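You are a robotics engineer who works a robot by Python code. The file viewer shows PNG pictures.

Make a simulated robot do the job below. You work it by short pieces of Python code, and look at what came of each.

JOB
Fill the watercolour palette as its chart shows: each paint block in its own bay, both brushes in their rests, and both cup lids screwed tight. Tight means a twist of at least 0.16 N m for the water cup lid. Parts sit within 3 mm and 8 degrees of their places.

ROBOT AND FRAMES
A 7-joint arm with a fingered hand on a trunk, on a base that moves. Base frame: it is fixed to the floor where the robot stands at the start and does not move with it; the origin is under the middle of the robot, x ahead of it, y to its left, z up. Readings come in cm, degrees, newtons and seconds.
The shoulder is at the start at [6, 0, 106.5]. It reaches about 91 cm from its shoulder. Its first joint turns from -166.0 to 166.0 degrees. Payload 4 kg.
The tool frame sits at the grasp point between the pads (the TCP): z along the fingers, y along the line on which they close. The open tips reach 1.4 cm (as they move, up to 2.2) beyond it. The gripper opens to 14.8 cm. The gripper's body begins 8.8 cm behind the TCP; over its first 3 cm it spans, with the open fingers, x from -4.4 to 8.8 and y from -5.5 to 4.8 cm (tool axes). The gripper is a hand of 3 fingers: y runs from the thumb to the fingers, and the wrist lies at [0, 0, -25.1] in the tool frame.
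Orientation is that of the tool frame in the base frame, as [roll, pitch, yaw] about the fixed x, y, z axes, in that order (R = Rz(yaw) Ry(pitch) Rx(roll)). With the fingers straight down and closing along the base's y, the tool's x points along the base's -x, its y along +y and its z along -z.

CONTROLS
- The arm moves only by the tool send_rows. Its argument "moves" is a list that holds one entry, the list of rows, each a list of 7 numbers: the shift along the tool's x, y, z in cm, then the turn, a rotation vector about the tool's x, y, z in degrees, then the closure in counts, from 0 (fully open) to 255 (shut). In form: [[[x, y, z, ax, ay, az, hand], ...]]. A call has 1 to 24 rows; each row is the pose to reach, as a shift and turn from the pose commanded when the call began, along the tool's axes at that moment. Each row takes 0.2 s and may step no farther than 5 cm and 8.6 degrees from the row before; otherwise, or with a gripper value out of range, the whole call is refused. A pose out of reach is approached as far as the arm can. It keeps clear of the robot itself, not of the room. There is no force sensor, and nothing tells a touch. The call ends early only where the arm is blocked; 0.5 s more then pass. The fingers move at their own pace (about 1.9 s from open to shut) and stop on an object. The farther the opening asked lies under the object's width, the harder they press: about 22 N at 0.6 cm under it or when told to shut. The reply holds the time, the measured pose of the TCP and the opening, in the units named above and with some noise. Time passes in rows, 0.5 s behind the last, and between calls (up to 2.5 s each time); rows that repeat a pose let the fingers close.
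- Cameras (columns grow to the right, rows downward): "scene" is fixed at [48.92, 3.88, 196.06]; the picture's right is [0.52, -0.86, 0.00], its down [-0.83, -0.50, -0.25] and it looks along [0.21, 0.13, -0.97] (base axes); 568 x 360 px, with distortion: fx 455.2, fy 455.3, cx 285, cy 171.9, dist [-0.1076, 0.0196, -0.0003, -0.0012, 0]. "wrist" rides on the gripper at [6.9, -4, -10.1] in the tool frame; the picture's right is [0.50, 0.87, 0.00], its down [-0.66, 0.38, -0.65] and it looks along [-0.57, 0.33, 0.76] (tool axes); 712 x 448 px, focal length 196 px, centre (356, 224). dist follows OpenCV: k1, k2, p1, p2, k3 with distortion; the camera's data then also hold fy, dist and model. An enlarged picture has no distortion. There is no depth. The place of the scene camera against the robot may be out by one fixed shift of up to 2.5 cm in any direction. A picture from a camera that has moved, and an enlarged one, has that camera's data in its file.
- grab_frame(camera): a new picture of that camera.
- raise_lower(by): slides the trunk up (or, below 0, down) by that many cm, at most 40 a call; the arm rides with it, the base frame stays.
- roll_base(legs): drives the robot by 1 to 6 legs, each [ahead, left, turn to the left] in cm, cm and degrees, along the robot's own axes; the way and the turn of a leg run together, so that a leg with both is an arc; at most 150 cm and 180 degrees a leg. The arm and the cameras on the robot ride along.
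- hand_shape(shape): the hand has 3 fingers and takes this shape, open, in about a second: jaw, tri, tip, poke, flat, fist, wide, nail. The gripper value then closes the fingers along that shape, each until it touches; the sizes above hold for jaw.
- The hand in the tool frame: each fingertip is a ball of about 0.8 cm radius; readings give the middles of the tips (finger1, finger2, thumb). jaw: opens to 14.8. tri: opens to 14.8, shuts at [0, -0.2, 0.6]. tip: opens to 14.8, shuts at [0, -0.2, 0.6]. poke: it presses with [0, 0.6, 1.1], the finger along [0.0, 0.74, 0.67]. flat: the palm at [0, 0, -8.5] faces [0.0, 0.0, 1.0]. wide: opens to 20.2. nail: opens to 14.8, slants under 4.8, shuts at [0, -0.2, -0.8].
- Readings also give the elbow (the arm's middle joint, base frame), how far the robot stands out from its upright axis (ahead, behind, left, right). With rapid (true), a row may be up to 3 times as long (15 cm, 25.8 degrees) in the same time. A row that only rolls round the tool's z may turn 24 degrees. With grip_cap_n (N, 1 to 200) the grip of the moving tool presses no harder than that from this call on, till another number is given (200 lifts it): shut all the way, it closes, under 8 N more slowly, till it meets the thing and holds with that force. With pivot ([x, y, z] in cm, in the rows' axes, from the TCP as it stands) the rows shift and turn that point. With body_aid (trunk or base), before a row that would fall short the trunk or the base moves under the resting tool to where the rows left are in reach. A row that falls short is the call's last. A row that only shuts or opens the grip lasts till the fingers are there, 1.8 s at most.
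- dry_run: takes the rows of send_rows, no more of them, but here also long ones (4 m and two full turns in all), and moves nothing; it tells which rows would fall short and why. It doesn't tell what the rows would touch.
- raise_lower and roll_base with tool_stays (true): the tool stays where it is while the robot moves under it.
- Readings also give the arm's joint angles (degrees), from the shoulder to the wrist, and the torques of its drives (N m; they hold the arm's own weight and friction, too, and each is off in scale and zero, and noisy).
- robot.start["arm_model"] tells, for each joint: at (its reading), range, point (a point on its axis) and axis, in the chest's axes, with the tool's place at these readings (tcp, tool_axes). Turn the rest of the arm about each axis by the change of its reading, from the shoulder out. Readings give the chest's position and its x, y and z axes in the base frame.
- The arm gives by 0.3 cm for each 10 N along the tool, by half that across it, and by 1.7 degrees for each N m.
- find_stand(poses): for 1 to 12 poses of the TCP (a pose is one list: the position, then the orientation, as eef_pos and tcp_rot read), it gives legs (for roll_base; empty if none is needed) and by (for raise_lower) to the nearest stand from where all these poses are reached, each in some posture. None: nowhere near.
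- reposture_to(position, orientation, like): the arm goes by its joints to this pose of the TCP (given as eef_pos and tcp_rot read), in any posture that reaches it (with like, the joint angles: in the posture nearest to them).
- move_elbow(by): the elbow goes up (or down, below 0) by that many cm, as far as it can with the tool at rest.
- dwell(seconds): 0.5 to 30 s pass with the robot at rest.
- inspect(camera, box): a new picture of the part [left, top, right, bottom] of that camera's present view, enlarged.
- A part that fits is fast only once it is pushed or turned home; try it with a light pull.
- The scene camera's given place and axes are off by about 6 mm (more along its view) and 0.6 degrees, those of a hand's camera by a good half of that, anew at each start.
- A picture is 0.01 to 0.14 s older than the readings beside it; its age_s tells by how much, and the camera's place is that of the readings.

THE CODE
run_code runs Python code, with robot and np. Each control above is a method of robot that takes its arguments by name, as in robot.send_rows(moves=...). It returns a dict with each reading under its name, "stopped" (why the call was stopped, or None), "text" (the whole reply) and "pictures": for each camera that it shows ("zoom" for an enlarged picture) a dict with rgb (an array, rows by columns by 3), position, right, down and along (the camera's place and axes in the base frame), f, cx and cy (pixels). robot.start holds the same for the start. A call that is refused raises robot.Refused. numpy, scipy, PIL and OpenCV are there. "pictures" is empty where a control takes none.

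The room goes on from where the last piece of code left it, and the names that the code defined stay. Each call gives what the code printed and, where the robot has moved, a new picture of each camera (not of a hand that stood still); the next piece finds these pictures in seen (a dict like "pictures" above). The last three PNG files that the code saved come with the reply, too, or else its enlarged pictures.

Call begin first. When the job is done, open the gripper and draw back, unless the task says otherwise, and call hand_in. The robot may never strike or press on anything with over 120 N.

Request:
begin()

```text
The code runs in /workdir/runs/start0.
clock: 0.0
eef_pos: [38.12, 3.04, 111.2]
tcp_rot: [179.9, 0.0, 180.0]
opening: 14.78
shape: jaw
fingertips: [[7.15, 4.09, 0.6], [-7.08, 4.1, 0.58], [0.04, -8.2, 0.58]]
joint angles: [-34.0, -7.1, -25.9, 109.8, -3.2, 76.5, -81.0]
joint torques: [0.17, -5.95, 0.35, -6.5, -0.07, -0.02, 0.03]
elbow: [6.12, -1.88, 140.28]
trunk travel left (down, up): [-50.0, 9.0]
robot x, y, heading: [-0.02, 0.05, -0.1]
stands out: [46.4, 28.7, 32.7, 26.1]
chest position: [0.04, -0.06, 106.6]
chest axes: [[1.0, 0.0, 0.0], [0.0, 1.0, -0.0001], [0.0, 0.0001, 1.0]]
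at 0 s; pictures: scene, wrist
```

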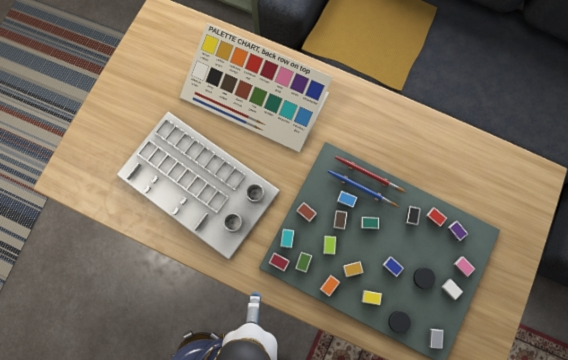

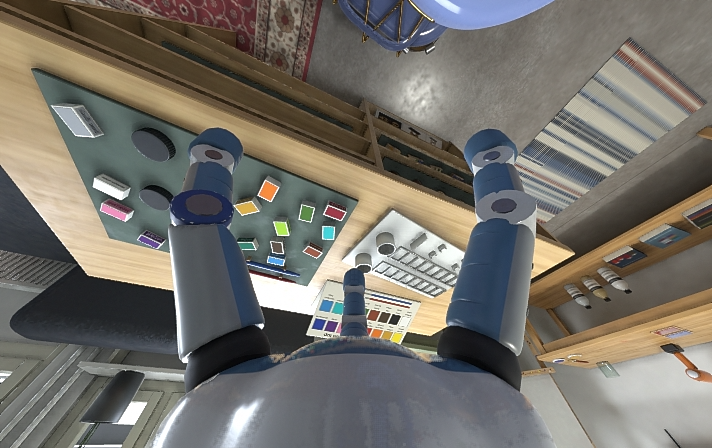

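```python
import json
from PIL import Image
s=robot.start
for k,v in s.items():
    if k not in('pictures','text'): print(k,v)
for c,p in s['pictures'].items():
    print(c,{k:v for k,v in p.items() if k!='rgb'})
r=robot.inspect(camera='scene',box=[170,15,340,160])
print(r['text'])
p=r['pictures']['zoom']; print({k:v for k,v in p.items() if k!='rgb'},p['rgb'].shape)
Image.fromarray(p['rgb']).save('chart.png')
r=robot.inspect(camera='scene',box=[110,105,290,265]);Image.fromarray(r['pictures']['zoom']['rgb']).save('pal.png')
r=robot.inspect(camera='scene',box=[255,135,505,360]);Image.fromarray(r['pictures']['zoom']['rgb']).save('mat.png')
```

```text
stopped None
clock 0.0
eef_pos [38.12, 3.04, 111.2]
tcp_rot [179.9, 0.0, 180.0]
opening 14.78
shape jaw
fingertips [[7.15, 4.09, 0.6], [-7.08, 4.1, 0.58], [0.04, -8.2, 0.58]]
joint angles [-34.0, -7.1, -25.9, 109.8, -3.2, 76.5, -81.0]
joint torques [0.17, -5.95, 0.35, -6.5, -0.07, -0.02, 0.03]
elbow [6.12, -1.88, 140.28]
trunk travel left (down, up) [-50.0, 9.0]
robot x, y, heading [-0.02, 0.05, -0.1]
stands out [46.4, 28.7, 32.7, 26.1]
chest position [0.04, -0.06, 106.6]
chest axes [[1.0, 0.0, 0.0], [0.0, 1.0, -0.0001], [0.0, 0.0001, 1.0]]
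arm_model {'at': [-34.01, -7.06, -25.93, 109.84, -3.18, 76.54, -81.01], 'range': [[-164.0, 164.0], [-84.0, 118.0], [-147.0, 147.0], [2.0, 147.0], [-164.0, 164.0], [-115.0, 115.0], [-172.0, 172.0]], 'point': [[6.0, -0.01, -16.17], [6.0, -0.01, 0.02], [4.97, -0.7, 10.04], [6.16, -1.82, 33.83], [16.97, -0.32, 34.96], [38.1, 3.02, 29.84], [38.1, 3.02, 22.84]], 'axis': [[0.0, 0.0001, -1.0], [-0.5593, 0.829, 0.0001], [-0.1019, -0.0688, 0.9924], [-0.1433, 0.9882, 0.0538], [0.9606, 0.1519, -0.2328], [-0.1562, 0.9877, -0.0001], [0.0, -0.0001, -1.0]], 'slides': [False, False, False, False, False, False, False], 'tcp': [38.1, 3.02, 4.78], 'tool_axes': [[-1.0, 0.0001, 0.0], [0.0001, 1.0, -0.0001], [0.0, -0.0001, -1.0]]}
scene {'position': array([ 48.92,   3.88, 196.06]), 'right': array([ 0.5161, -0.8565,  0.    ]), 'down': array([-0.8293, -0.4997, -0.2501]), 'along': array([ 0.2142,  0.1291, -0.9682]), 'f': 455.2, 'cx': 285.0, 'cy': 171.9, 'fy': 455.3, 'dist': array([-0.1076,  0.0196, -0.0003, -0.0012,  0.    ]), 'model': 'radial', 'age_s': 0.045}
wrist {'position': array([ 31.17,  -0.94, 121.46]), 'right': array([-4.999e-01,  8.661e-01,  4.000e-04]), 'down': array([0.6561, 0.3784, 0.653 ]), 'along': array([ 0.5654,  0.3267, -0.7573]), 'f': 196.4, 'cx': 356.0, 'cy': 224.0, 'age_s': 0.02}
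2.41 times; it has an f, cx and cy of its own
{'position': array([ 48.92,   3.88, 196.06]), 'right': array([ 0.5161, -0.8565,  0.    ]), 'down': array([-0.8293, -0.4997, -0.2501]), 'along': array([ 0.2142,  0.1291, -0.9682]), 'f': 1099.2, 'cx': 357.9, 'cy': 386.0, 'age_s': 0.045} (357, 568, 3)
at 0 s; pictures: chart.png, pal.png, mat.png
```

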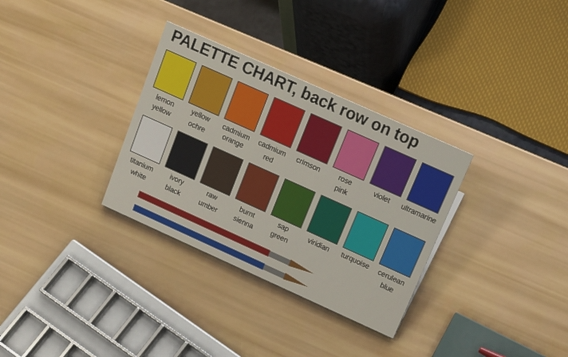

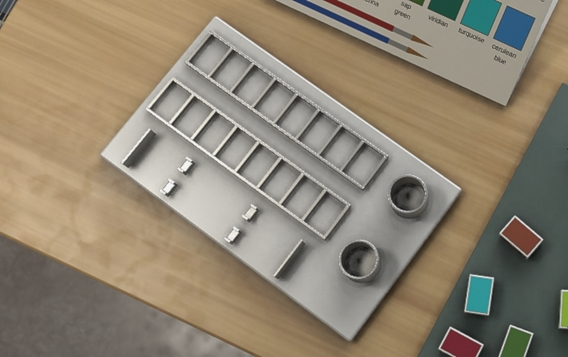

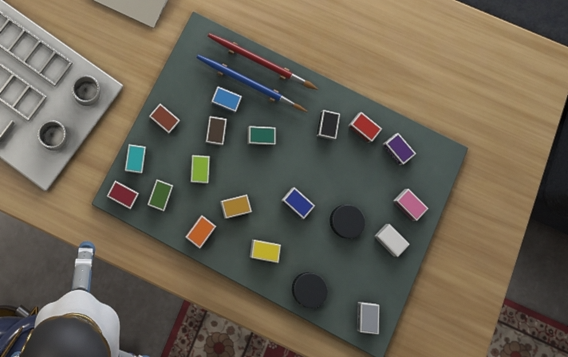

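```python
import cv2, numpy as np
from scipy.spatial.transform import Rotation as Rot
np.set_printoptions(precision=2,suppress=True,linewidth=160)
def ray(p,uv):
    uv=np.array(uv,float).reshape(-1,2)
    if 'dist' in p:
        K=np.array([[p['f'],0,p['cx']],[0,p.get('fy',p['f']),p['cy']],[0,0,1]])
        n=cv2.undistortPoints(uv.reshape(-1,1,2),K,np.array(p['dist'])).reshape(-1,2)
    else:
        n=(uv-[p['cx'],p['cy']])/p['f']
    d=n[:,:1]*np.array(p['right'])+n[:,1:]*np.array(p['down'])+np.array(p['along'])
    return d/np.linalg.norm(d,axis=1,keepdims=True)
def onz(p,uv,z):
    d=ray(p,uv); o=np.array(p['position'])
    return o+d*((z-o[2])/d[:,2])[:,None]
def proj(p,P):
    P=np.array(P,float).reshape(-1,3)-np.array(p['position'])
    c=np.stack([P@np.array(p['right']),P@np.array(p['down']),P@np.array(p['along'])],1)
    if 'dist' in p:
        K=np.array([[p['f'],0,p['cx']],[0,p.get('fy',p['f']),p['cy']],[0,0,1]])
        return cv2.projectPoints(c,np.zeros(3),np.zeros(3),K,np.array(p['dist']))[0].reshape(-1,2)
    return c[:,:2]/c[:,2:]*p['f']+[p['cx'],p['cy']]
def tri(obs):
    A=np.zeros((3,3));b=np.zeros(3)
    for p,uv in obs:
        d=ray(p,uv)[0];M=np.eye(3)-np.outer(d,d);A+=M;b+=M@np.array(p['position'])
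    X=np.linalg.solve(A,b)
    return X,[float(np.linalg.norm(np.cross(X-np.array(p['position']),ray(p,uv)[0]))) for p,uv in obs]
def save(p,name,sc=1):
    im=Image.fromarray(p['rgb'] if isinstance(p,dict) else p)
    if sc!=1: im=im.resize((int(im.width*sc),int(im.height*sc)),Image.BICUBIC)
    im.save(name)
def zoom(cam,box):
    return robot.inspect(camera=cam,box=[int(x) for x in box])['pictures']['zoom']
S0=robot.start['pictures']['scene'];W0=robot.start['pictures']['wrist']
for a,b in [((260,268),(349,201)),((231,259),(392,208)),((372,298),(268,190)),((399,322),(152,144)),((279,262),(336,211)),((330,285),(268,190)),((287,238),(329,232))]:
    print(tri([(S0,a),(W0,b)]))
save(zoom('scene',[110,105,205,215]),'a.png',2)
save(zoom('scene',[190,155,285,262]),'b.png',2)
save(zoom('scene',[310,145,410,215]),'c.png',2)
```

```text
(array([50.41, 10.04, 89.09]), [1.285538436578249, 1.2855384365782536])
(array([48.36, 18.03, 88.03]), [0.2623631235843695, 0.26236312358437014])
(array([ 57.12, -10.02,  88.97]), [4.3031374054353355, 4.303137405435333])
(array([ 55.45, -22.1 ,  91.21]), [0.333603613013426, 0.333603613013451])
(array([53.47,  7.79, 90.13]), [0.389420459681018, 0.38942045968101524])
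(array([54.78, -4.89, 91.06]), [0.4741804968157272, 0.474180496815724])
(array([59.13,  8.98, 90.4 ]), [0.4544546812684152, 0.4544546812684158])
at 0 s; pictures: a.png, b.png, c.png
```

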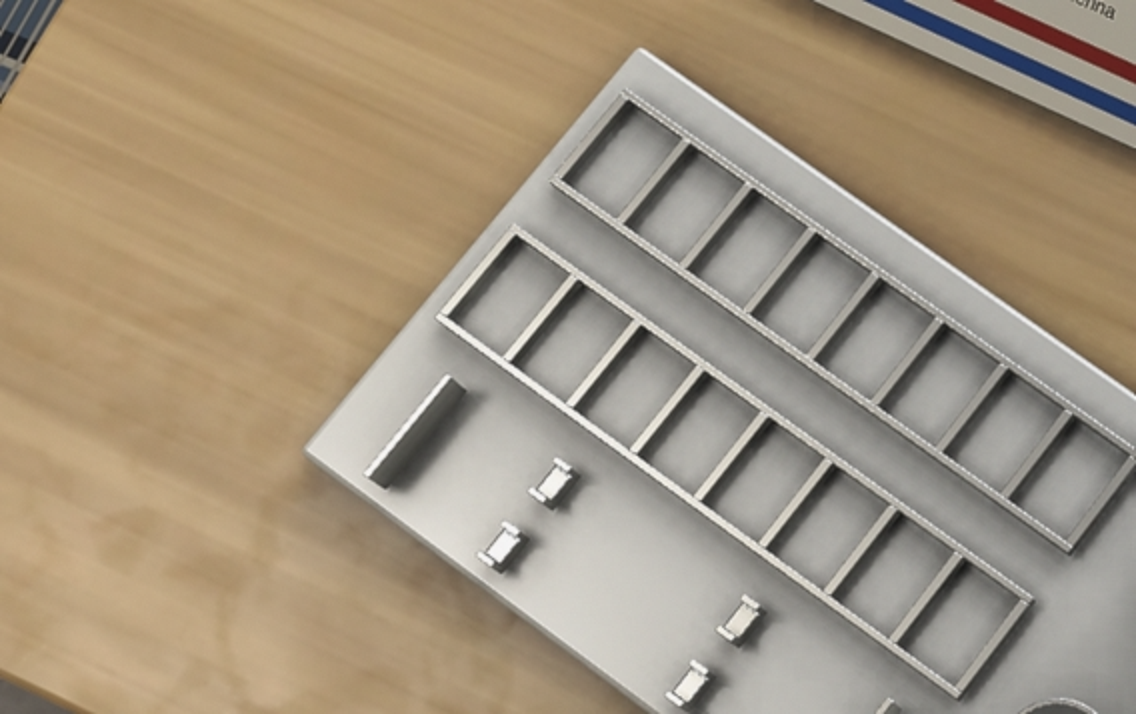

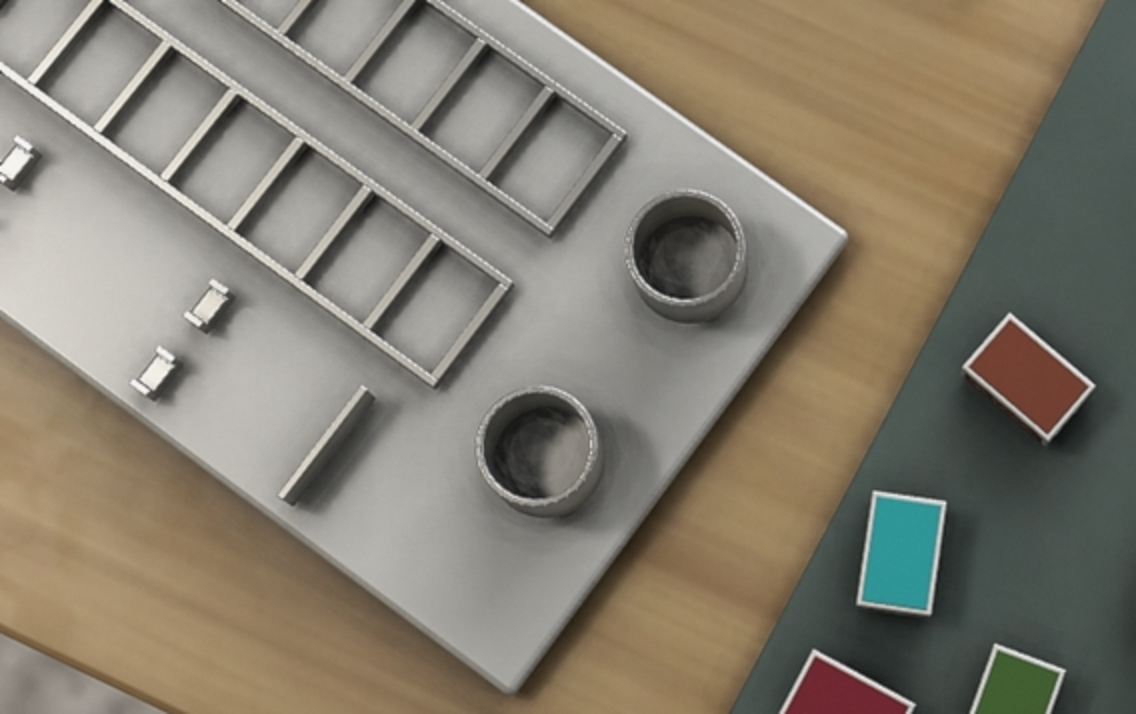

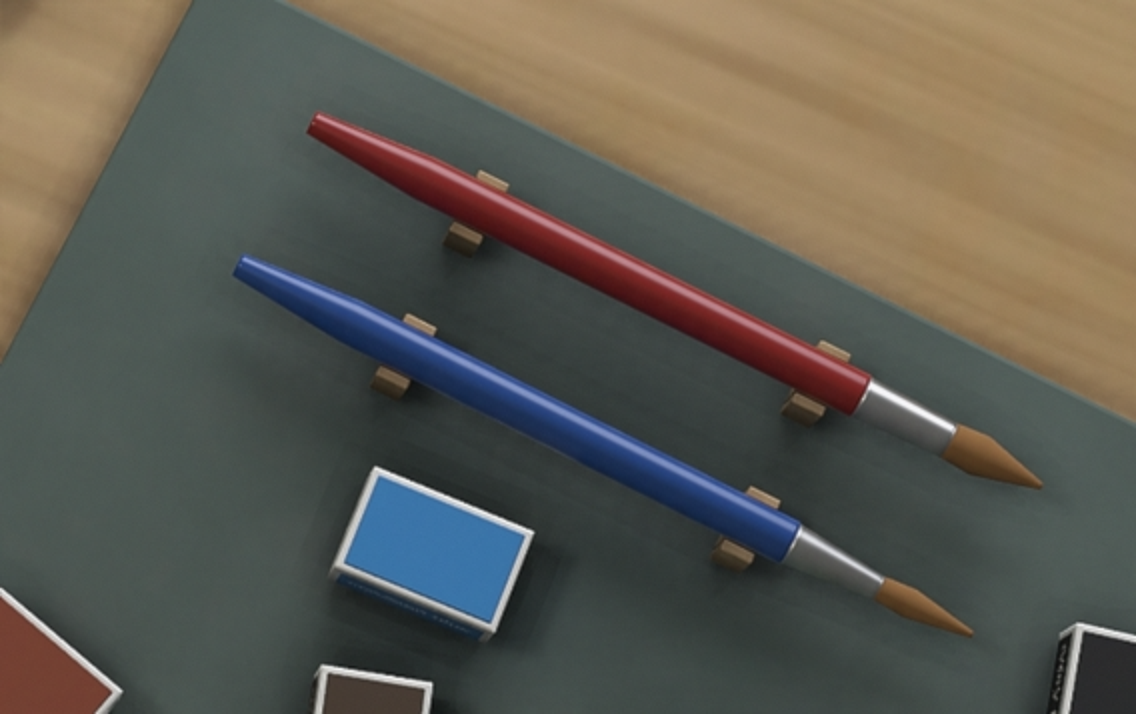

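```python
save(zoom('scene',[385,195,485,300]),'a.png',2)
save(zoom('scene',[350,275,460,358]),'b.png',2)
save(zoom('scene',[262,190,392,300]),'c.png',2)
```

```text
at 0 s; pictures: a.png, b.png, c.png
```

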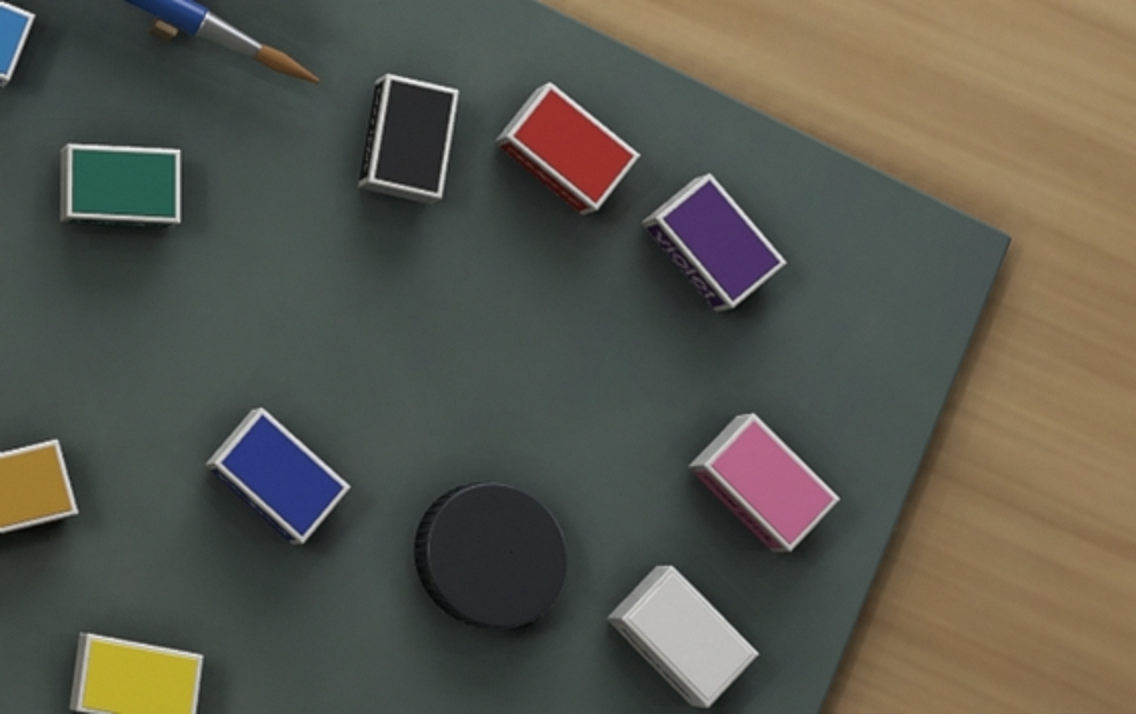

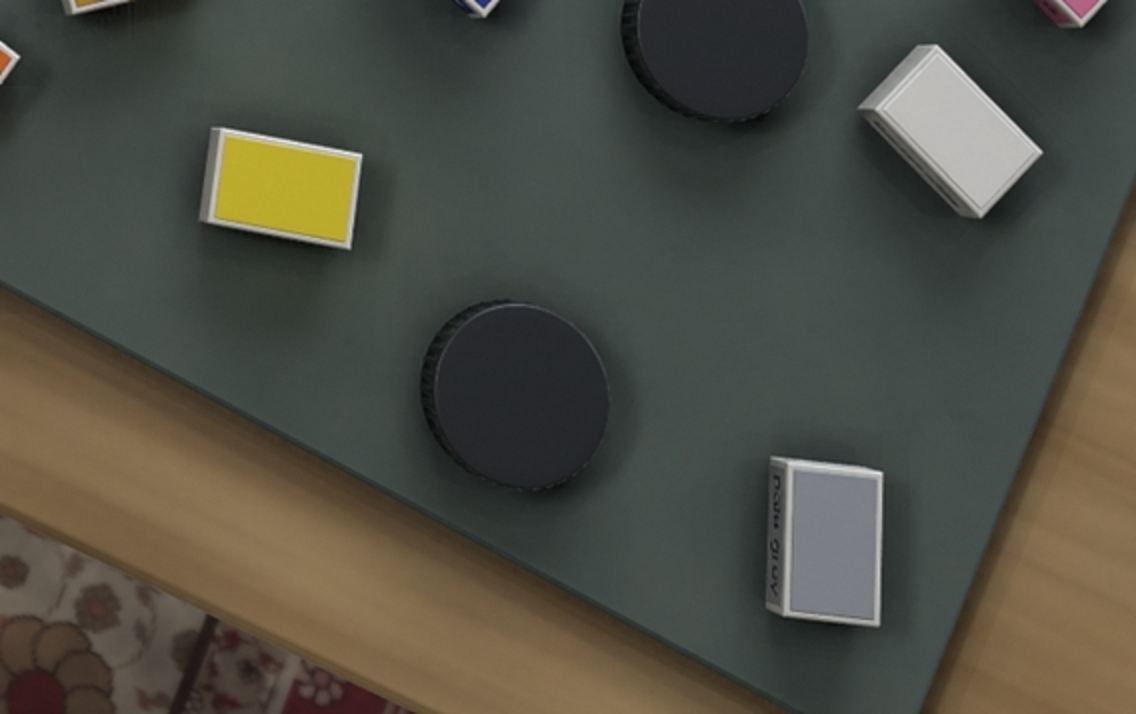

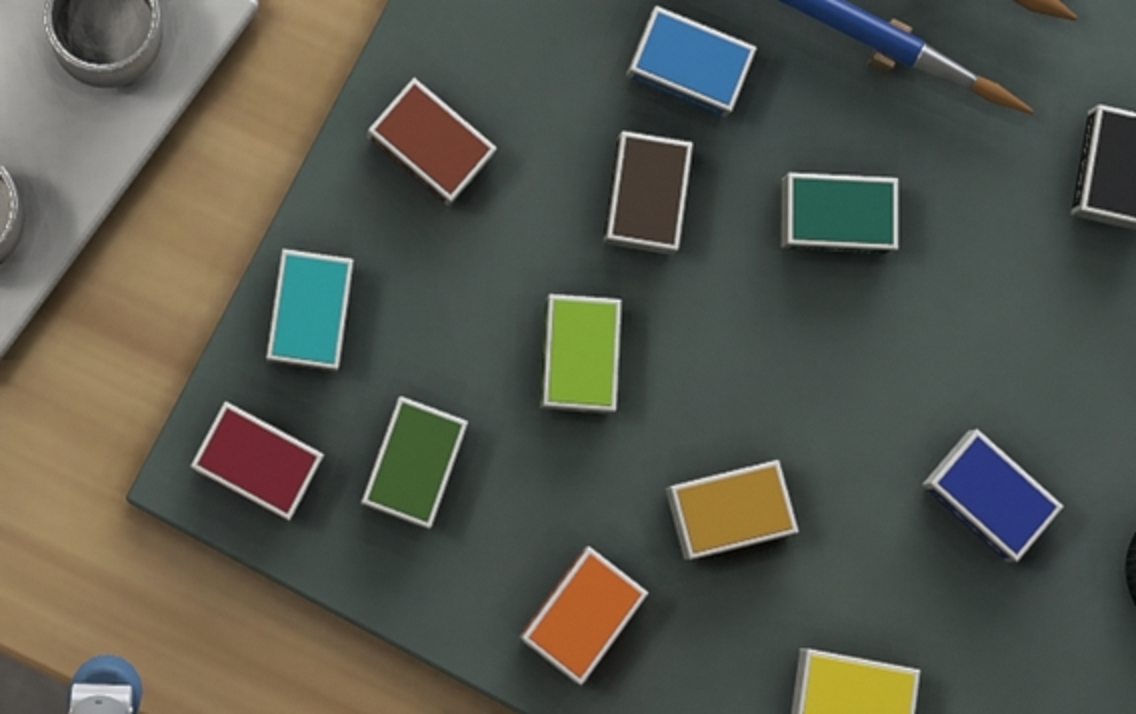

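```python
blk_px=dict(sienna=(306,212),turq=(287,238),crimson=(279,262),sap=(304,262),lime=(330,245),umber=(340,220),cerulean=(347,199),viridian=(370,223),orange=(330,285),ochre=(353,269),lemon=(372,298),ultra=(393,266),black=(413,215),red=(437,217),violet=(459,230),pink=(465,266),white=(452,289),grey=(437,339),lidA=(424,278),lidB=(400,322))
for k,v in blk_px.items(): print(k,onz(S0,v,90.5)[0])
for k,v in dict(pal1=(168,112),pal2=(280,188),pal3=(231,259),pal4=(118,176),cupB=(255,192),cupF=(233,222),redend=(336,158),redtip=(405,191),blueend=(329,171),bluetip=(399,205),ch1=(180,97),ch2=(300,151),ch3=(330,79),ch4=(209,24),t1=(35,188),t2=(147,0),t3=(566,170),t4=(370,355)).items(): print(k,onz(S0,v,89)[0])
print(robot.start['text'])
```

```text
sienna [66.5   8.73 90.5 ]
turq [58.99  9.41 90.5 ]
crimson [53.33  8.14 90.5 ]
sap [56.28  3.24 90.5 ]
lime [62.71  0.06 90.5 ]
umber [68.96  0.94 90.5 ]
cerulean [74.17  1.98 90.5 ]
viridian [71.97 -5.46 90.5 ]
orange [54.86 -4.47 90.5 ]
ochre [60.66 -7.21 90.5 ]
lemon [ 57.2  -14.12  90.5 ]
ultra [ 65.96 -14.85  90.5 ]
black [ 78.88 -13.37  90.5 ]
red [ 81.41 -18.58  90.5 ]
violet [ 81.35 -24.57  90.5 ]
pink [ 74.53 -29.55  90.5 ]
white [ 68.29 -29.22  90.5 ]
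grey [ 56.72 -31.29  90.5 ]
lidA [ 67.21 -22.37  90.5 ]
lidB [ 55.78 -22.18  90.5 ]
pal1 [70.73 51.66 89.  ]
pal2 [68.56 17.12 89.  ]
pal3 [48.2  18.11 89.  ]
pal4 [50.54 52.74 89.  ]
cupB [64.61 21.76 89.  ]
cupF [55.76 22.38 89.  ]
redend [82.08  9.26 89.  ]
redtip [83.52 -9.23 89.  ]
blueend [78.33  9.1  89.  ]
bluetip [79.71 -9.56 89.  ]
ch1 [75.69 51.36 89.  ]
ch2 [79.06 17.73 89.  ]
ch3 [99.8  20.98 89.  ]
ch4 [97.27 56.88 89.  ]
t1 [37.03 69.17 89.  ]
t2 [94.97 76.15 89.  ]
t3 [109.9 -42.8  89. ]
t4 [ 46.1  -20.13  89.  ]
clock: 0.0
eef_pos: [38.12, 3.04, 111.2]
tcp_rot: [179.9, 0.0, 180.0]
opening: 14.78
shape: jaw
fingertips: [[7.15, 4.09, 0.6], [-7.08, 4.1, 0.58], [0.04, -8.2, 0.58]]
joint angles: [-34.0, -7.1, -25.9, 109.8, -3.2, 76.5, -81.0]
joint torques: [0.17, -5.95, 0.35, -6.5, -0.07, -0.02, 0.03]
elbow: [6.12, -1.88, 140.28]
trunk travel left (down, up): [-50.0, 9.0]
robot x, y, heading: [-0.02, 0.05, -0.1]
stands out: [46.4, 28.7, 32.7, 26.1]
chest position: [0.04, -0.06, 106.6]
chest axes: [[1.0, 0.0, 0.0], [0.0, 1.0, -0.0001], [0.0, 0.0001, 1.0]]
at 0 s; pictures: none, as the robot has not moved
```

```python
tipdata={}
for sh in ['jaw','tip','nail']:
    r=robot.hand_shape(shape=sh)
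    print(sh,r['opening'],r['fingertips'])
    for c in [60,120,150,180,200,220,240,255]:
        r=robot.send_rows(moves=[[[0,0,0,0,0,0,c]]])
        print(c,r['clock'],r['opening'],r['fingertips'])
        tipdata[sh,c]=r
print(r['text'])
```

```text
jaw 14.78 [[7.15, 4.09, 0.6], [-7.08, 4.1, 0.58], [0.04, -8.2, 0.58]]
60 2.4 10.93 [[5.45, 3.24, 0.58], [-5.51, 3.22, 0.62], [-0.02, -6.45, 0.61]]
120 4.0 7.85 [[4.13, 2.3, 0.57], [-4.05, 2.26, 0.57], [-0.04, -4.68, 0.62]]
150 5.3 5.69 [[2.86, 1.75, 0.52], [-2.91, 1.74, 0.51], [0.02, -3.61, 0.58]]
180 6.5 4.13 [[2.04, 1.21, 0.43], [-1.97, 1.15, 0.39], [-0.04, -2.46, 0.35]]
200 7.3 3.1 [[1.82, 0.96, 0.55], [-1.69, 1.05, 0.43], [0.08, -2.27, 0.66]]
220 8.5 1.89 [[1.21, 0.75, 0.37], [-1.13, 0.74, 0.4], [-0.05, -1.48, 0.41]]
240 9.6 0.85 [[0.53, 0.28, 0.28], [-0.65, 0.34, 0.39], [0.02, -0.78, 0.38]]
255 10.5 0.03 [[0.6, 0.41, 0.58], [-0.64, 0.33, 0.52], [0.01, -0.61, 0.62]]
tip 13.9 [[6.3, 3.73, 0.92], [-6.23, 3.72, 0.88], [0.0, -7.69, 0.75]]
60 13.2 10.63 [[5.33, 3.08, 0.73], [-5.35, 3.08, 0.7], [0.02, -6.3, 0.58]]
120 14.9 7.77 [[4.1, 2.34, 0.56], [-4.09, 2.5, 0.6], [-0.02, -4.72, 0.61]]
150 16.2 5.86 [[3.21, 1.94, 0.66], [-3.26, 1.89, 0.63], [0.04, -3.83, 0.58]]
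180 17.4 4.01 [[2.03, 1.13, 0.41], [-2.15, 1.14, 0.33], [0.01, -2.43, 0.49]]
200 18.4 3.25 [[2.07, 1.27, 0.48], [-2.02, 1.23, 0.62], [0.04, -2.35, 0.58]]
220 19.6 2.04 [[1.47, 0.97, 0.65], [-1.45, 0.81, 0.48], [0.0, -1.61, 0.52]]
240 20.6 0.98 [[0.51, 0.31, 0.29], [-0.66, 0.28, 0.17], [-0.06, -0.74, 0.29]]
255 21.6 0.01 [[0.46, 0.39, 0.61], [-0.6, 0.39, 0.59], [-0.01, -0.58, 0.61]]
nail 13.78 [[6.34, 3.71, 0.9], [-6.41, 3.7, 0.91], [0.02, -7.55, 0.76]]
60 24.1 11.11 [[5.47, 3.2, 0.59], [-5.55, 3.17, 0.55], [0.01, -6.42, 0.62]]
120 25.6 7.68 [[3.97, 2.3, 0.65], [-4.04, 2.21, 0.55], [0.06, -4.68, 0.63]]
150 27.1 6.08 [[3.2, 1.91, 0.01], [-3.25, 1.93, -0.05], [-0.02, -3.82, -0.03]]
180 28.6 3.85 [[2.01, 1.22, -0.99], [-2.02, 1.2, -0.95], [0.0, -2.66, -0.89]]
200 29.8 3.06 [[2.01, 1.03, -0.89], [-1.95, 1.12, -0.84], [0.0, -2.3, -0.92]]
220 30.9 1.96 [[1.41, 0.78, -0.96], [-1.39, 0.8, -1.01], [0.03, -1.77, -0.91]]
240 31.9 0.87 [[0.78, 0.4, -1.13], [-0.79, 0.37, -1.08], [0.06, -0.93, -1.05]]
255 32.8 0.0 [[0.58, 0.28, -0.81], [-0.6, 0.28, -0.8], [0.03, -0.6, -0.85]]
clock: 32.8
eef_pos: [38.12, 3.04, 111.2]
tcp_rot: [179.9, 0.0, 180.0]
opening: 0.0
shape: nail
fingertips: [[0.58, 0.28, -0.81], [-0.6, 0.28, -0.8], [0.03, -0.6, -0.85]]
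joint angles: [-34.0, -7.1, -25.9, 109.8, -3.2, 76.5, -81.0]
joint torques: [0.25, -5.94, 0.24, -6.23, -0.09, 0.04, 0.0]
elbow: [6.12, -1.88, 140.28]
joints allow a turn about the tool's z of: [250.0, -90.0]
trunk travel left (down, up): [-50.0, 9.0]
robot x, y, heading: [-0.02, 0.05, -0.1]
stands out: [43.9, 28.7, 32.7, 26.1]
chest position: [0.04, -0.06, 106.6]
chest axes: [[1.0, 0.0, 0.0], [0.0, 1.0, -0.0001], [0.0, 0.0001, 1.0]]
at 33 s; pictures: scene, wrist
```

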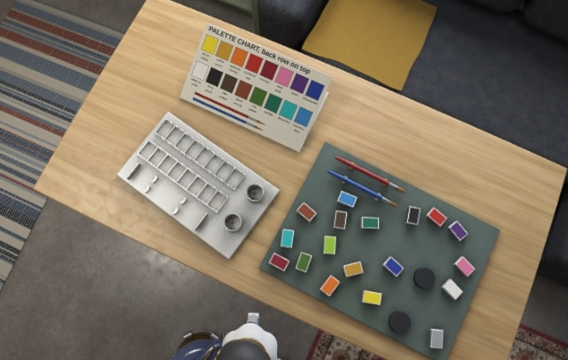

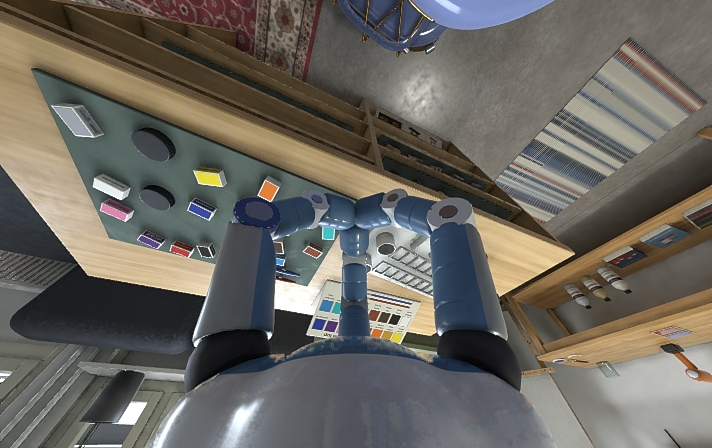

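```python
import time
LAST=r
def Rof(rpy): return Rot.from_euler('xyz',rpy,degrees=True).as_matrix()
def Rdown(yaw): # yaw 0 = start orientation (thumb toward -y)
    return Rot.from_euler('z',yaw,degrees=True).as_matrix()@np.diag([-1.,1,-1])
def rpy(R): return list(Rot.from_matrix(R).as_euler('xyz',degrees=True))
for pts in [[(81,-25),(67,49)],[(81,-25),(57,-31)],[(66,49),(56,22),(52,35)],[(82,0),(52,35)],[(74,-29),(65,35)]]:
    print(pts,robot.find_stand(poses=[[x,y,91]+[180,0,180] for x,y in pts])['text'])
print(robot.dry_run(moves=[[[-20,0,5,0,0,0,0]]])['text'])
```

```text
[(81, -25), (67, 49)] legs: None
by: None
[(81, -25), (57, -31)] legs: [[22.5, -22.5, 0.0]]
by: 0.0
[(66, 49), (56, 22), (52, 35)] legs: [[15.0, 22.5, 0.0]]
by: 0.0
[(82, 0), (52, 35)] legs: [[22.5, -7.5, 0.0]]
by: 0.0
[(74, -29), (65, 35)] legs: [[22.5, -7.5, 0.0]]
by: 0.0
every row is in reach
fingertips at the last pose, as now bent (base frame): [[57.5, 3.3, 107.1], [58.7, 3.3, 107.1], [58.1, 2.4, 107.2]]
at 33 s; pictures: scene, wrist
```

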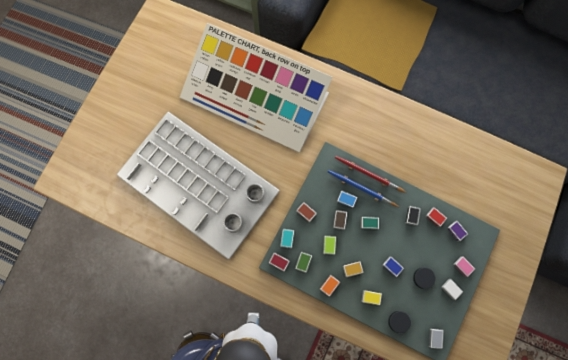

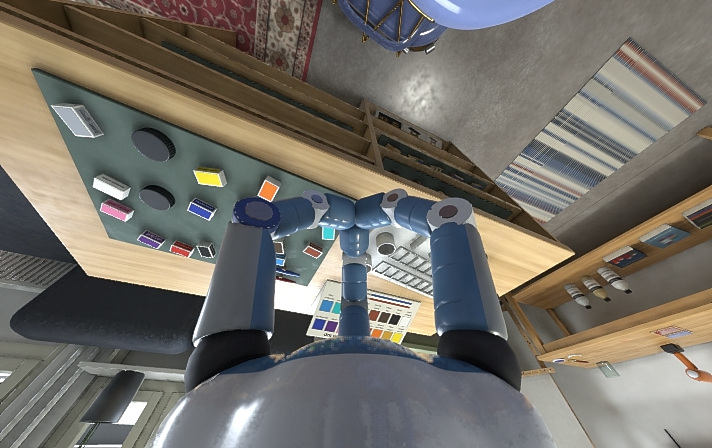

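```python
z1=zoom('scene',[150,280,330,360]);save(z1,'a.png',2)
z2=zoom('wrist',[200,0,600,200]);save(z2,'b.png',2)
for uv in [(185,335),(215,333),(175,352)]:
    print(onz(S0,uv,10)[0],onz(S0,uv,20)[0])
for uv in [(35,188),(100,221),(200,272),(300,321),(375,358)]: print('edge',onz(S0,uv,88)[0])
for uv in [(240,45),(305,80),(360,98),(470,148)]: print('floor',onz(W0,uv,0)[0])
for uv in [(400,52),(432,52),(360,33)]: print('base',onz(W0,uv,10)[0],onz(W0,uv,20)[0])
```

```text
[13.09 28.15 10.  ] [15.02 26.85 20.  ]
[19.98 18.49 10.  ] [21.54 17.7  20.  ]
[ 5.59 27.95 10.  ] [ 7.92 26.66 20.  ]
edge [36.92 69.78 88.  ]
edge [39.1  50.39 88.  ]
edge [41.86 22.83 88.  ]
edge [44.46 -2.83 88.  ]
edge [ 46.08 -21.66  88.  ]
floor [ 54.76 -48.5    0.  ]
floor [ 52.21 -18.2    0.  ]
floor [45.04  9.55  0.  ]
floor [33.74 81.22  0.  ]
base [21.01 14.94 10.  ] [21.92 13.51 20.  ]
base [14.18 26.77 10.  ] [15.7  24.29 20.  ]
base [24.54 -2.83 10.  ] [25.13 -2.66 20.  ]
at 33 s; pictures: a.png, b.png
```

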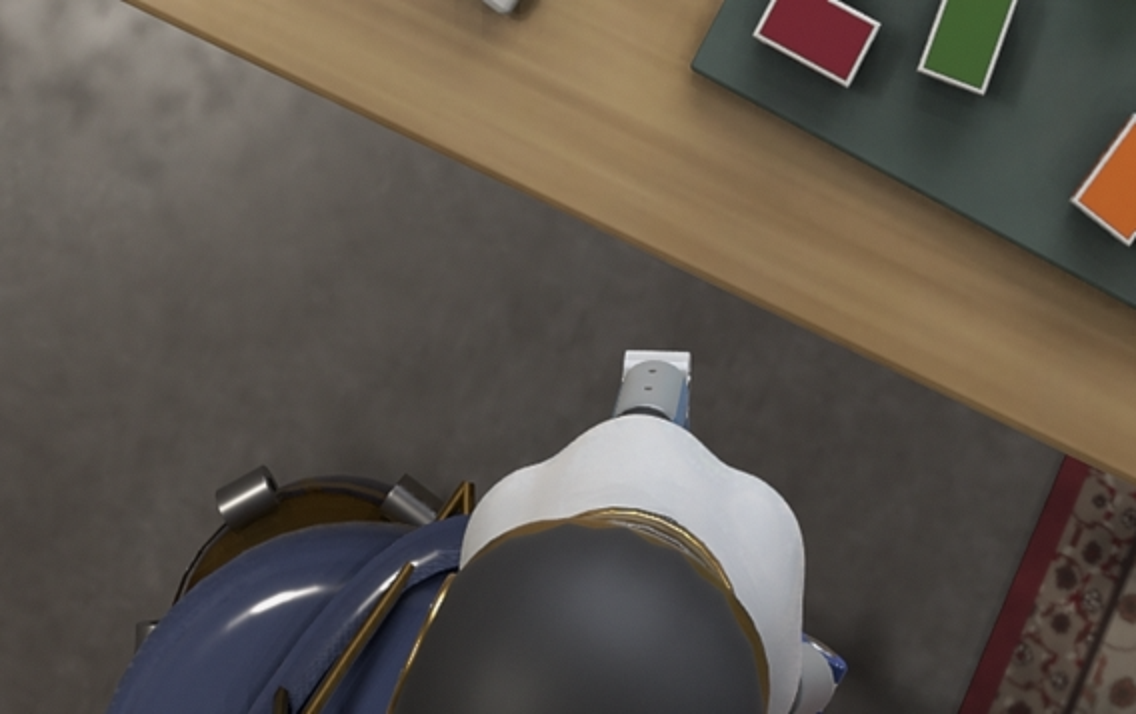

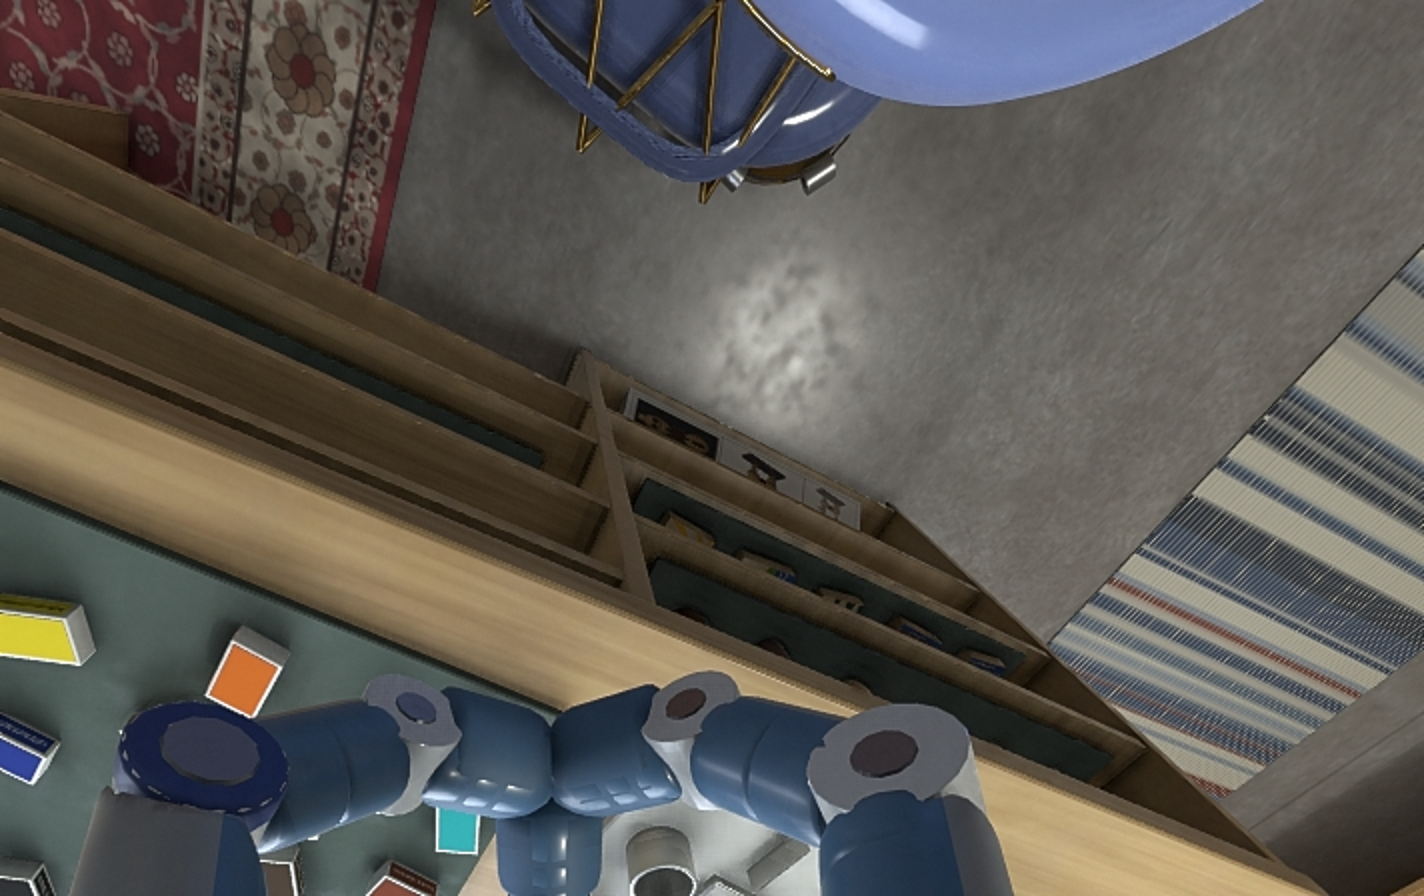

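```python
ST={'r':r,'c':0}
def upd(r):
    ST['r']=r
    if r.get('stopped'): print('STOPPED:',r['stopped'])
    return r
def cur():
    r=ST['r']; return np.array(r['eef_pos'],float),Rof(r['tcp_rot'])
def yaw_now():
    R=cur()[1]; return np.degrees(np.arctan2(-R[0,1],R[1,1]))
def rows_to(p,R,c,step=3.5,astep=8.0,minrows=1):
    p0,R0=cur()
    d=R0.T@(np.array(p,float)-p0); rv=Rot.from_matrix(R0.T@R).as_rotvec(degrees=True)
    n=max(minrows,int(np.ceil(np.linalg.norm(d)/step)),int(np.ceil(np.linalg.norm(rv)/astep)))
    return d,rv,n
def goto(p,R=None,c=None,step=3.5,astep=8.0,minrows=1,fix=True,tol=0.06,**kw):
    if R is None: R=cur()[1]
    elif np.isscalar(R): R=Rdown(R)
    if c is None: c=ST['c']
    ST['c']=c
    for it in range(8):
        d,rv,n=rows_to(p,R,c,step,astep,minrows)
        m=min(n,24)
        rows=[[*(d*(i+1)/n),*(rv*(i+1)/n),c] for i in range(m)]
        r=upd(robot.send_rows(moves=[[[float(x) for x in row] for row in rows]],**kw))
        if r.get('stopped'): return r
        if m==n: break
    if fix:
        for it in range(2):
            d,rv,n=rows_to(p,R,c)
            if np.linalg.norm(d)<tol and np.linalg.norm(rv)<0.3: break
            if np.linalg.norm(d)>1.0 or np.linalg.norm(rv)>4: print('FAR OFF',d,rv); break
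            r=upd(robot.send_rows(moves=[[[*map(float,d),*map(float,rv),c]]]))
    return r
def grip(c,n=1,**kw):
    ST['c']=c
    return upd(robot.send_rows(moves=[[[0,0,0,0,0,0,c]]*n],**kw))
def show(r=None):
    r=r or ST['r']
    print('pos',r['eef_pos'],'rot',r['tcp_rot'],'yaw %.1f'%yaw_now(),'open',r['opening'],'tips',r['fingertips'],'q',r['joint angles'],'base',r['robot x, y, heading'])
def frame(cam='wrist'):
    r=robot.grab_frame(camera=cam); return r['pictures'][cam]
upd(robot.hand_shape(shape='jaw'));ST['c']=0
upd(robot.roll_base(legs=[[9,15,0]]));show()
goto([56,35,108],0);show()
for i in range(3):
    upd(robot.dwell(seconds=0.5));show()
print(robot.grab_frame(camera='wrist').keys())
```

```text
pos [47.21, 18.37, 111.21] rot [179.9, 0.0, 180.0] yaw -0.0 open 14.79 tips [[7.11, 4.12, 0.66], [-7.08, 4.13, 0.52], [0.02, -8.23, 0.55]] q [-34.0, -7.1, -25.9, 109.8, -3.2, 76.5, -81.0] base [9.18, 15.44, -0.1]
pos [56.03, 34.71, 107.91] rot [-180.0, 0.0, -180.0] yaw 0.0 open 14.79 tips [[7.11, 4.12, 0.66], [-7.08, 4.13, 0.52], [0.02, -8.23, 0.55]] q [-39.1, 17.4, -17.4, 87.8, 5.3, 75.6, -68.8] base [9.15, 15.39, -0.1]
pos [56.03, 34.72, 107.91] rot [-180.0, 0.0, -180.0] yaw 0.0 open 14.79 tips [[7.11, 4.12, 0.66], [-7.08, 4.13, 0.52], [0.02, -8.23, 0.55]] q [-39.2, 17.4, -17.4, 87.8, 5.3, 75.6, -68.8] base [9.15, 15.39, -0.1]
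pos [56.02, 34.72, 107.91] rot [-180.0, 0.0, -180.0] yaw 0.0 open 14.79 tips [[7.11, 4.12, 0.66], [-7.08, 4.13, 0.52], [0.02, -8.23, 0.55]] q [-39.2, 17.4, -17.4, 87.8, 5.3, 75.6, -68.8] base [9.15, 15.39, -0.1]
pos [56.03, 34.72, 107.91] rot [-180.0, 0.0, -180.0] yaw 0.0 open 14.79 tips [[7.11, 4.12, 0.66], [-7.08, 4.13, 0.52], [0.02, -8.23, 0.55]] q [-39.2, 17.4, -17.4, 87.8, 5.3, 75.6, -68.8] base [9.15, 15.39, -0.1]
dict_keys(['stopped', 'text', 'taken', 'pictures'])
at 40 s; pictures: scene, wrist
```

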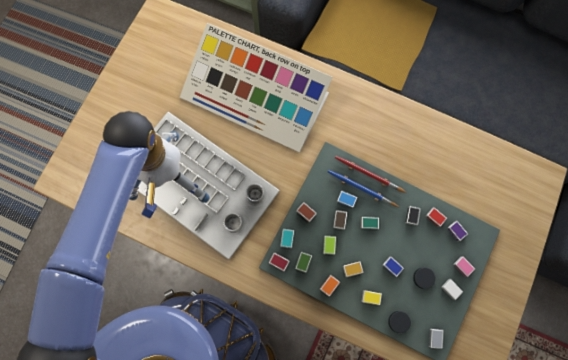

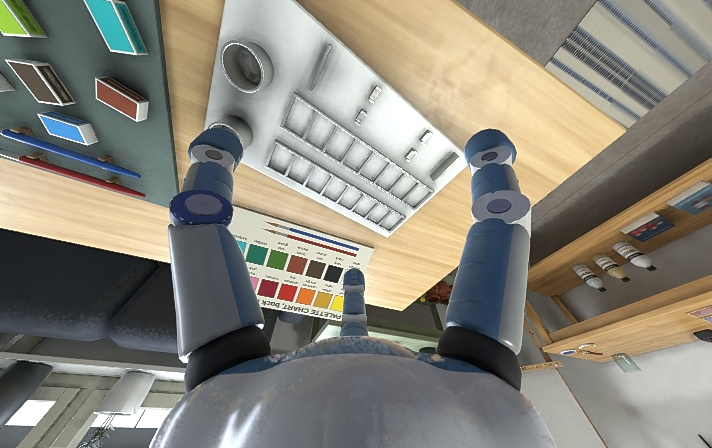

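```python
def rel(d,rv=(0,0,0),c=None,n=1,hold=0,**kw):
    # d, rv in base axes
    R0=cur()[1]; dt=R0.T@np.array(d,float); rt=R0.T@np.array(rv,float)
    if c is None: c=ST['c']
    ST['c']=c
    rows=[[*map(float,dt*(i+1)/n),*map(float,rt*(i+1)/n),c] for i in range(n)]
    rows+= [rows[-1]]*hold
    return upd(robot.send_rows(moves=[rows],**kw))
for d in [(0,0,0),(0,0.3,0),(0,0.3,0),(0,-0.3,0),(0,-0.1,0),(0.1,0,0),(0,0,0.1),(0,2,0),(0,-2,0)]:
    r=rel(d);print(d,r['clock'],r['eef_pos'],r['tcp_rot'],r['robot x, y, heading'])
print(r['text'])
```

```text
(0, 0, 0) 39.9 [56.03, 34.72, 107.91] [-180.0, 0.0, -180.0] [9.15, 15.39, -0.1]
(0, 0.3, 0) 40.5 [56.03, 35.13, 108.01] [-180.0, 0.0, -180.0] [9.15, 15.39, -0.1]
(0, 0.3, 0) 41.1 [56.18, 35.39, 108.01] [-180.0, 0.0, -180.0] [9.15, 15.39, -0.1]
(0, -0.3, 0) 41.8 [56.05, 35.2, 108.03] [-180.0, 0.0, -180.0] [9.15, 15.39, -0.1]
(0, -0.1, 0) 42.3 [56.11, 34.99, 108.02] [-180.0, 0.0, -180.0] [9.15, 15.39, -0.1]
(0.1, 0, 0) 42.9 [56.17, 35.04, 108.03] [-180.0, 0.0, -180.0] [9.15, 15.39, -0.1]
(0, 0, 0.1) 43.5 [56.2, 35.1, 108.07] [-180.0, 0.0, -180.0] [9.15, 15.39, -0.1]
(0, 2, 0) 44.2 [56.24, 37.05, 108.2] [179.9, 0.3, -180.0] [9.15, 15.39, -0.1]
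(0, -2, 0) 44.8 [56.27, 35.14, 108.08] [179.9, 0.3, -180.0] [9.15, 15.39, -0.1]
clock: 44.8
eef_pos: [56.27, 35.14, 108.08]
tcp_rot: [179.9, 0.3, -180.0]
opening: 14.79
shape: jaw
fingertips: [[7.11, 4.12, 0.66], [-7.08, 4.13, 0.52], [0.02, -8.23, 0.55]]
joint angles: [-38.8, 17.5, -16.7, 87.4, 5.1, 75.4, -68.4]
joint torques: [-0.1, -13.07, -0.77, -6.7, -0.16, 0.11, 0.06]
elbow: [26.07, 22.75, 137.68]
joints allow a turn about the tool's z of: [280.0, -110.0]
trunk travel left (down, up): [-50.0, 9.0]
robot x, y, heading: [9.15, 15.39, -0.1]
stands out: [55.5, 35.2, 32.8, 30.0]
chest position: [9.04, 15.27, 106.45]
chest axes: [[1.0, 0.0, -0.0001], [0.0, 1.0, -0.0004], [0.0001, 0.0004, 1.0]]
at 45 s; pictures: scene, wrist
```

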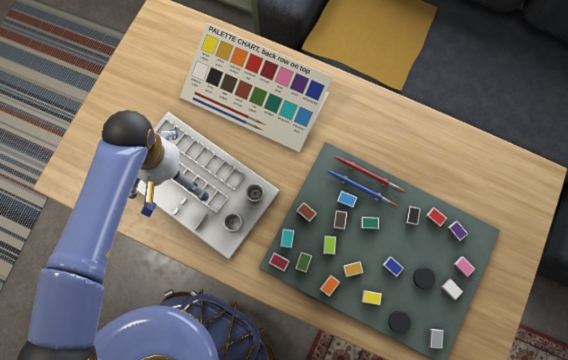

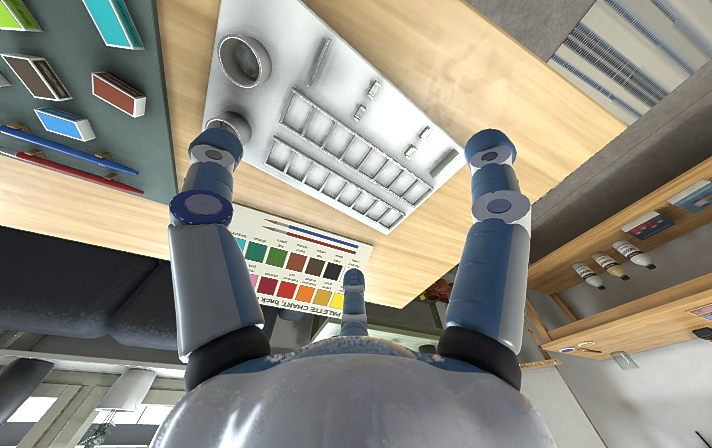

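```python
ST['p'],ST['R']=np.array([56.2,35.08,108.05]),Rdown(0)
def meas():
    r=ST['r']; return np.array(r['eef_pos'],float),Rof(r['tcp_rot'])
def cur(): return ST['p'].copy(),ST['R'].copy()
def blend(g,gr=None):
    pm,Rm=meas(); gr=g*0.6 if gr is None else gr
    ST['p']=ST['p']+g*(pm-ST['p'])
    ST['R']=Rot.from_rotvec(gr*Rot.from_matrix(Rm@ST['R'].T).as_rotvec()).as_matrix()@ST['R']
def err():
    pm,Rm=meas(); return pm-ST['p'],Rot.from_matrix(Rm@ST['R'].T).as_rotvec(degrees=True)
def send(rows,g=0.25,**kw):
    rows=[[float(x) for x in row] for row in rows]
    r=upd(robot.send_rows(moves=[rows],**kw))
    l=rows[-1]; ST['c']=l[6]
    ST['p']=ST['p']+ST['R']@np.array(l[:3]); ST['R']=ST['R']@Rot.from_rotvec(l[3:6],degrees=True).as_matrix()
    e,er=err()
    if r.get('stopped') or np.linalg.norm(e)>0.8 or np.linalg.norm(er)>3:
        print('!! off',e,er); print(r['text'][:600]); blend(1,1); raise RuntimeError('move fell short')
    if g and (np.linalg.norm(l[:3])>0.15 or np.linalg.norm(l[3:6])>1): blend(g)
    return r
def goto(p,R=None,c=None,step=3.5,astep=8.0,minrows=1,hold=0,g=0.25,**kw):
    if R is None: R=cur()[1]
    elif np.isscalar(R): R=Rdown(R)
    if c is None: c=ST['c']
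    for it in range(8):
        d,rv,n=rows_to(p,R,c,step,astep,minrows)
        m=min(n,24-hold)
        rows=[[*(d*(i+1)/n),*(rv*(i+1)/n),c] for i in range(m)]
        rows+=[rows[-1]]*hold
        r=send(rows,g=g,**kw)
        if m==n: break
    return r
def rel(d,rv=(0,0,0),c=None,n=1,hold=0,g=0,**kw):
    R0=cur()[1]; dt=R0.T@np.array(d,float); rt=R0.T@np.array(rv,float)
    if c is None: c=ST['c']
    rows=[[*(dt*(i+1)/n),*(rt*(i+1)/n),c] for i in range(n)]
    rows+= [rows[-1]]*hold
    return send(rows,g=g,**kw)
def grip(c,n=1,**kw): return send([[0,0,0,0,0,0,c]]*n,g=0,**kw)
def base_to(x,y):
    b=ST['r']['robot x, y, heading']; h=np.radians(b[2]); d=np.array([x-b[0],y-b[1]])
    a=[np.cos(h)*d[0]+np.sin(h)*d[1],-np.sin(h)*d[0]+np.cos(h)*d[1],0.0]
    r=upd(robot.roll_base(legs=[[float(v) for v in a]]))
    blend(1,0.5); return r
def hires(box,sc=3,cam='wrist'):
    W,H=(712,448) if cam=='wrist' else (568,360)
    l,t,rr,b=[int(v) for v in box]; l=max(l,0);t=max(t,0);rr=min(rr,W);b=min(b,H)
    tw,th=int(W/sc),int(H/sc)
    f0,cx0,cy0=(W0['f'],356.,224.) if cam=='wrist' else (455.2,285.,171.9)
    F=f0*sc; CX=(cx0-l)*sc-0.5; CY=(cy0-t)*sc-0.5
    ow,oh=int((rr-l)*sc),int((b-t)*sc)
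    out=np.zeros((oh,ow,3),np.float32);wt=np.zeros((oh,ow),np.float32)
    nx=max(1,int(np.ceil((rr-l-4)/(tw-4))));ny=max(1,int(np.ceil((b-t-4)/(th-4))))
    for x in np.linspace(l,max(l,rr-tw),nx):
        for y in np.linspace(t,max(t,b-th),ny):
            x0=int(min(round(x),W-tw));y0=int(min(round(y),H-th))
            z=zoom(cam,[x0,y0,x0+tw,y0+th]); k=F/z['f']
            M=np.array([[k,0,CX-k*(z['cx']-0.5)],[0,k,CY-k*(z['cy']-0.5)]])
            h_,w_=z['rgb'].shape[:2]
            m=np.minimum.outer(np.minimum(np.arange(h_)+1,h_-np.arange(h_)),np.minimum(np.arange(w_)+1,w_-np.arange(w_))).clip(0,10).astype(np.float32)
            mm=cv2.warpAffine(m,M,(ow,oh))
            out+=cv2.warpAffine(z['rgb'],M,(ow,oh),flags=cv2.INTER_CUBIC,borderMode=cv2.BORDER_REPLICATE).astype(np.float32)*mm[...,None];wt+=mm
    p={k:np.array(z[k]) for k in('position','right','down','along')}
    p.update(rgb=(out/np.maximum(wt,1e-6)[...,None]).clip(0,255).astype(np.uint8),f=F,cx=CX,cy=CY,cmd=cur(),meas=meas(),tips=ST['r']['fingertips'])
    return p
t0=time.time()
V=[hires([200,0,480,240],4)];print(time.time()-t0)
save(V[0],'a.png')
p=V[0];pm,Rm=p['meas'];print(Rm.T@(p['position']-pm),Rm.T@p['right'],Rm.T@p['down'],Rm.T@p['along'])
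np.set_printoptions(precision=3,suppress=True,linewidth=160)
pm,Rm=np.array(robot.start['eef_pos']),Rof(robot.start['tcp_rot']);p=W0;print(Rm.T@(p['position']-pm),Rm.T@p['right'],Rm.T@p['down'],Rm.T@p['along'])
```

```text
7.182460069656372
[  6.9   -4.04 -10.16] [0.5  0.87 0.  ] [-0.65  0.38 -0.66] [-0.57  0.33  0.76]
[  6.95   -3.962 -10.267] [0.5   0.866 0.001] [-0.656  0.38  -0.652] [-0.565  0.325  0.758]
at 45 s; pictures: a.png
```

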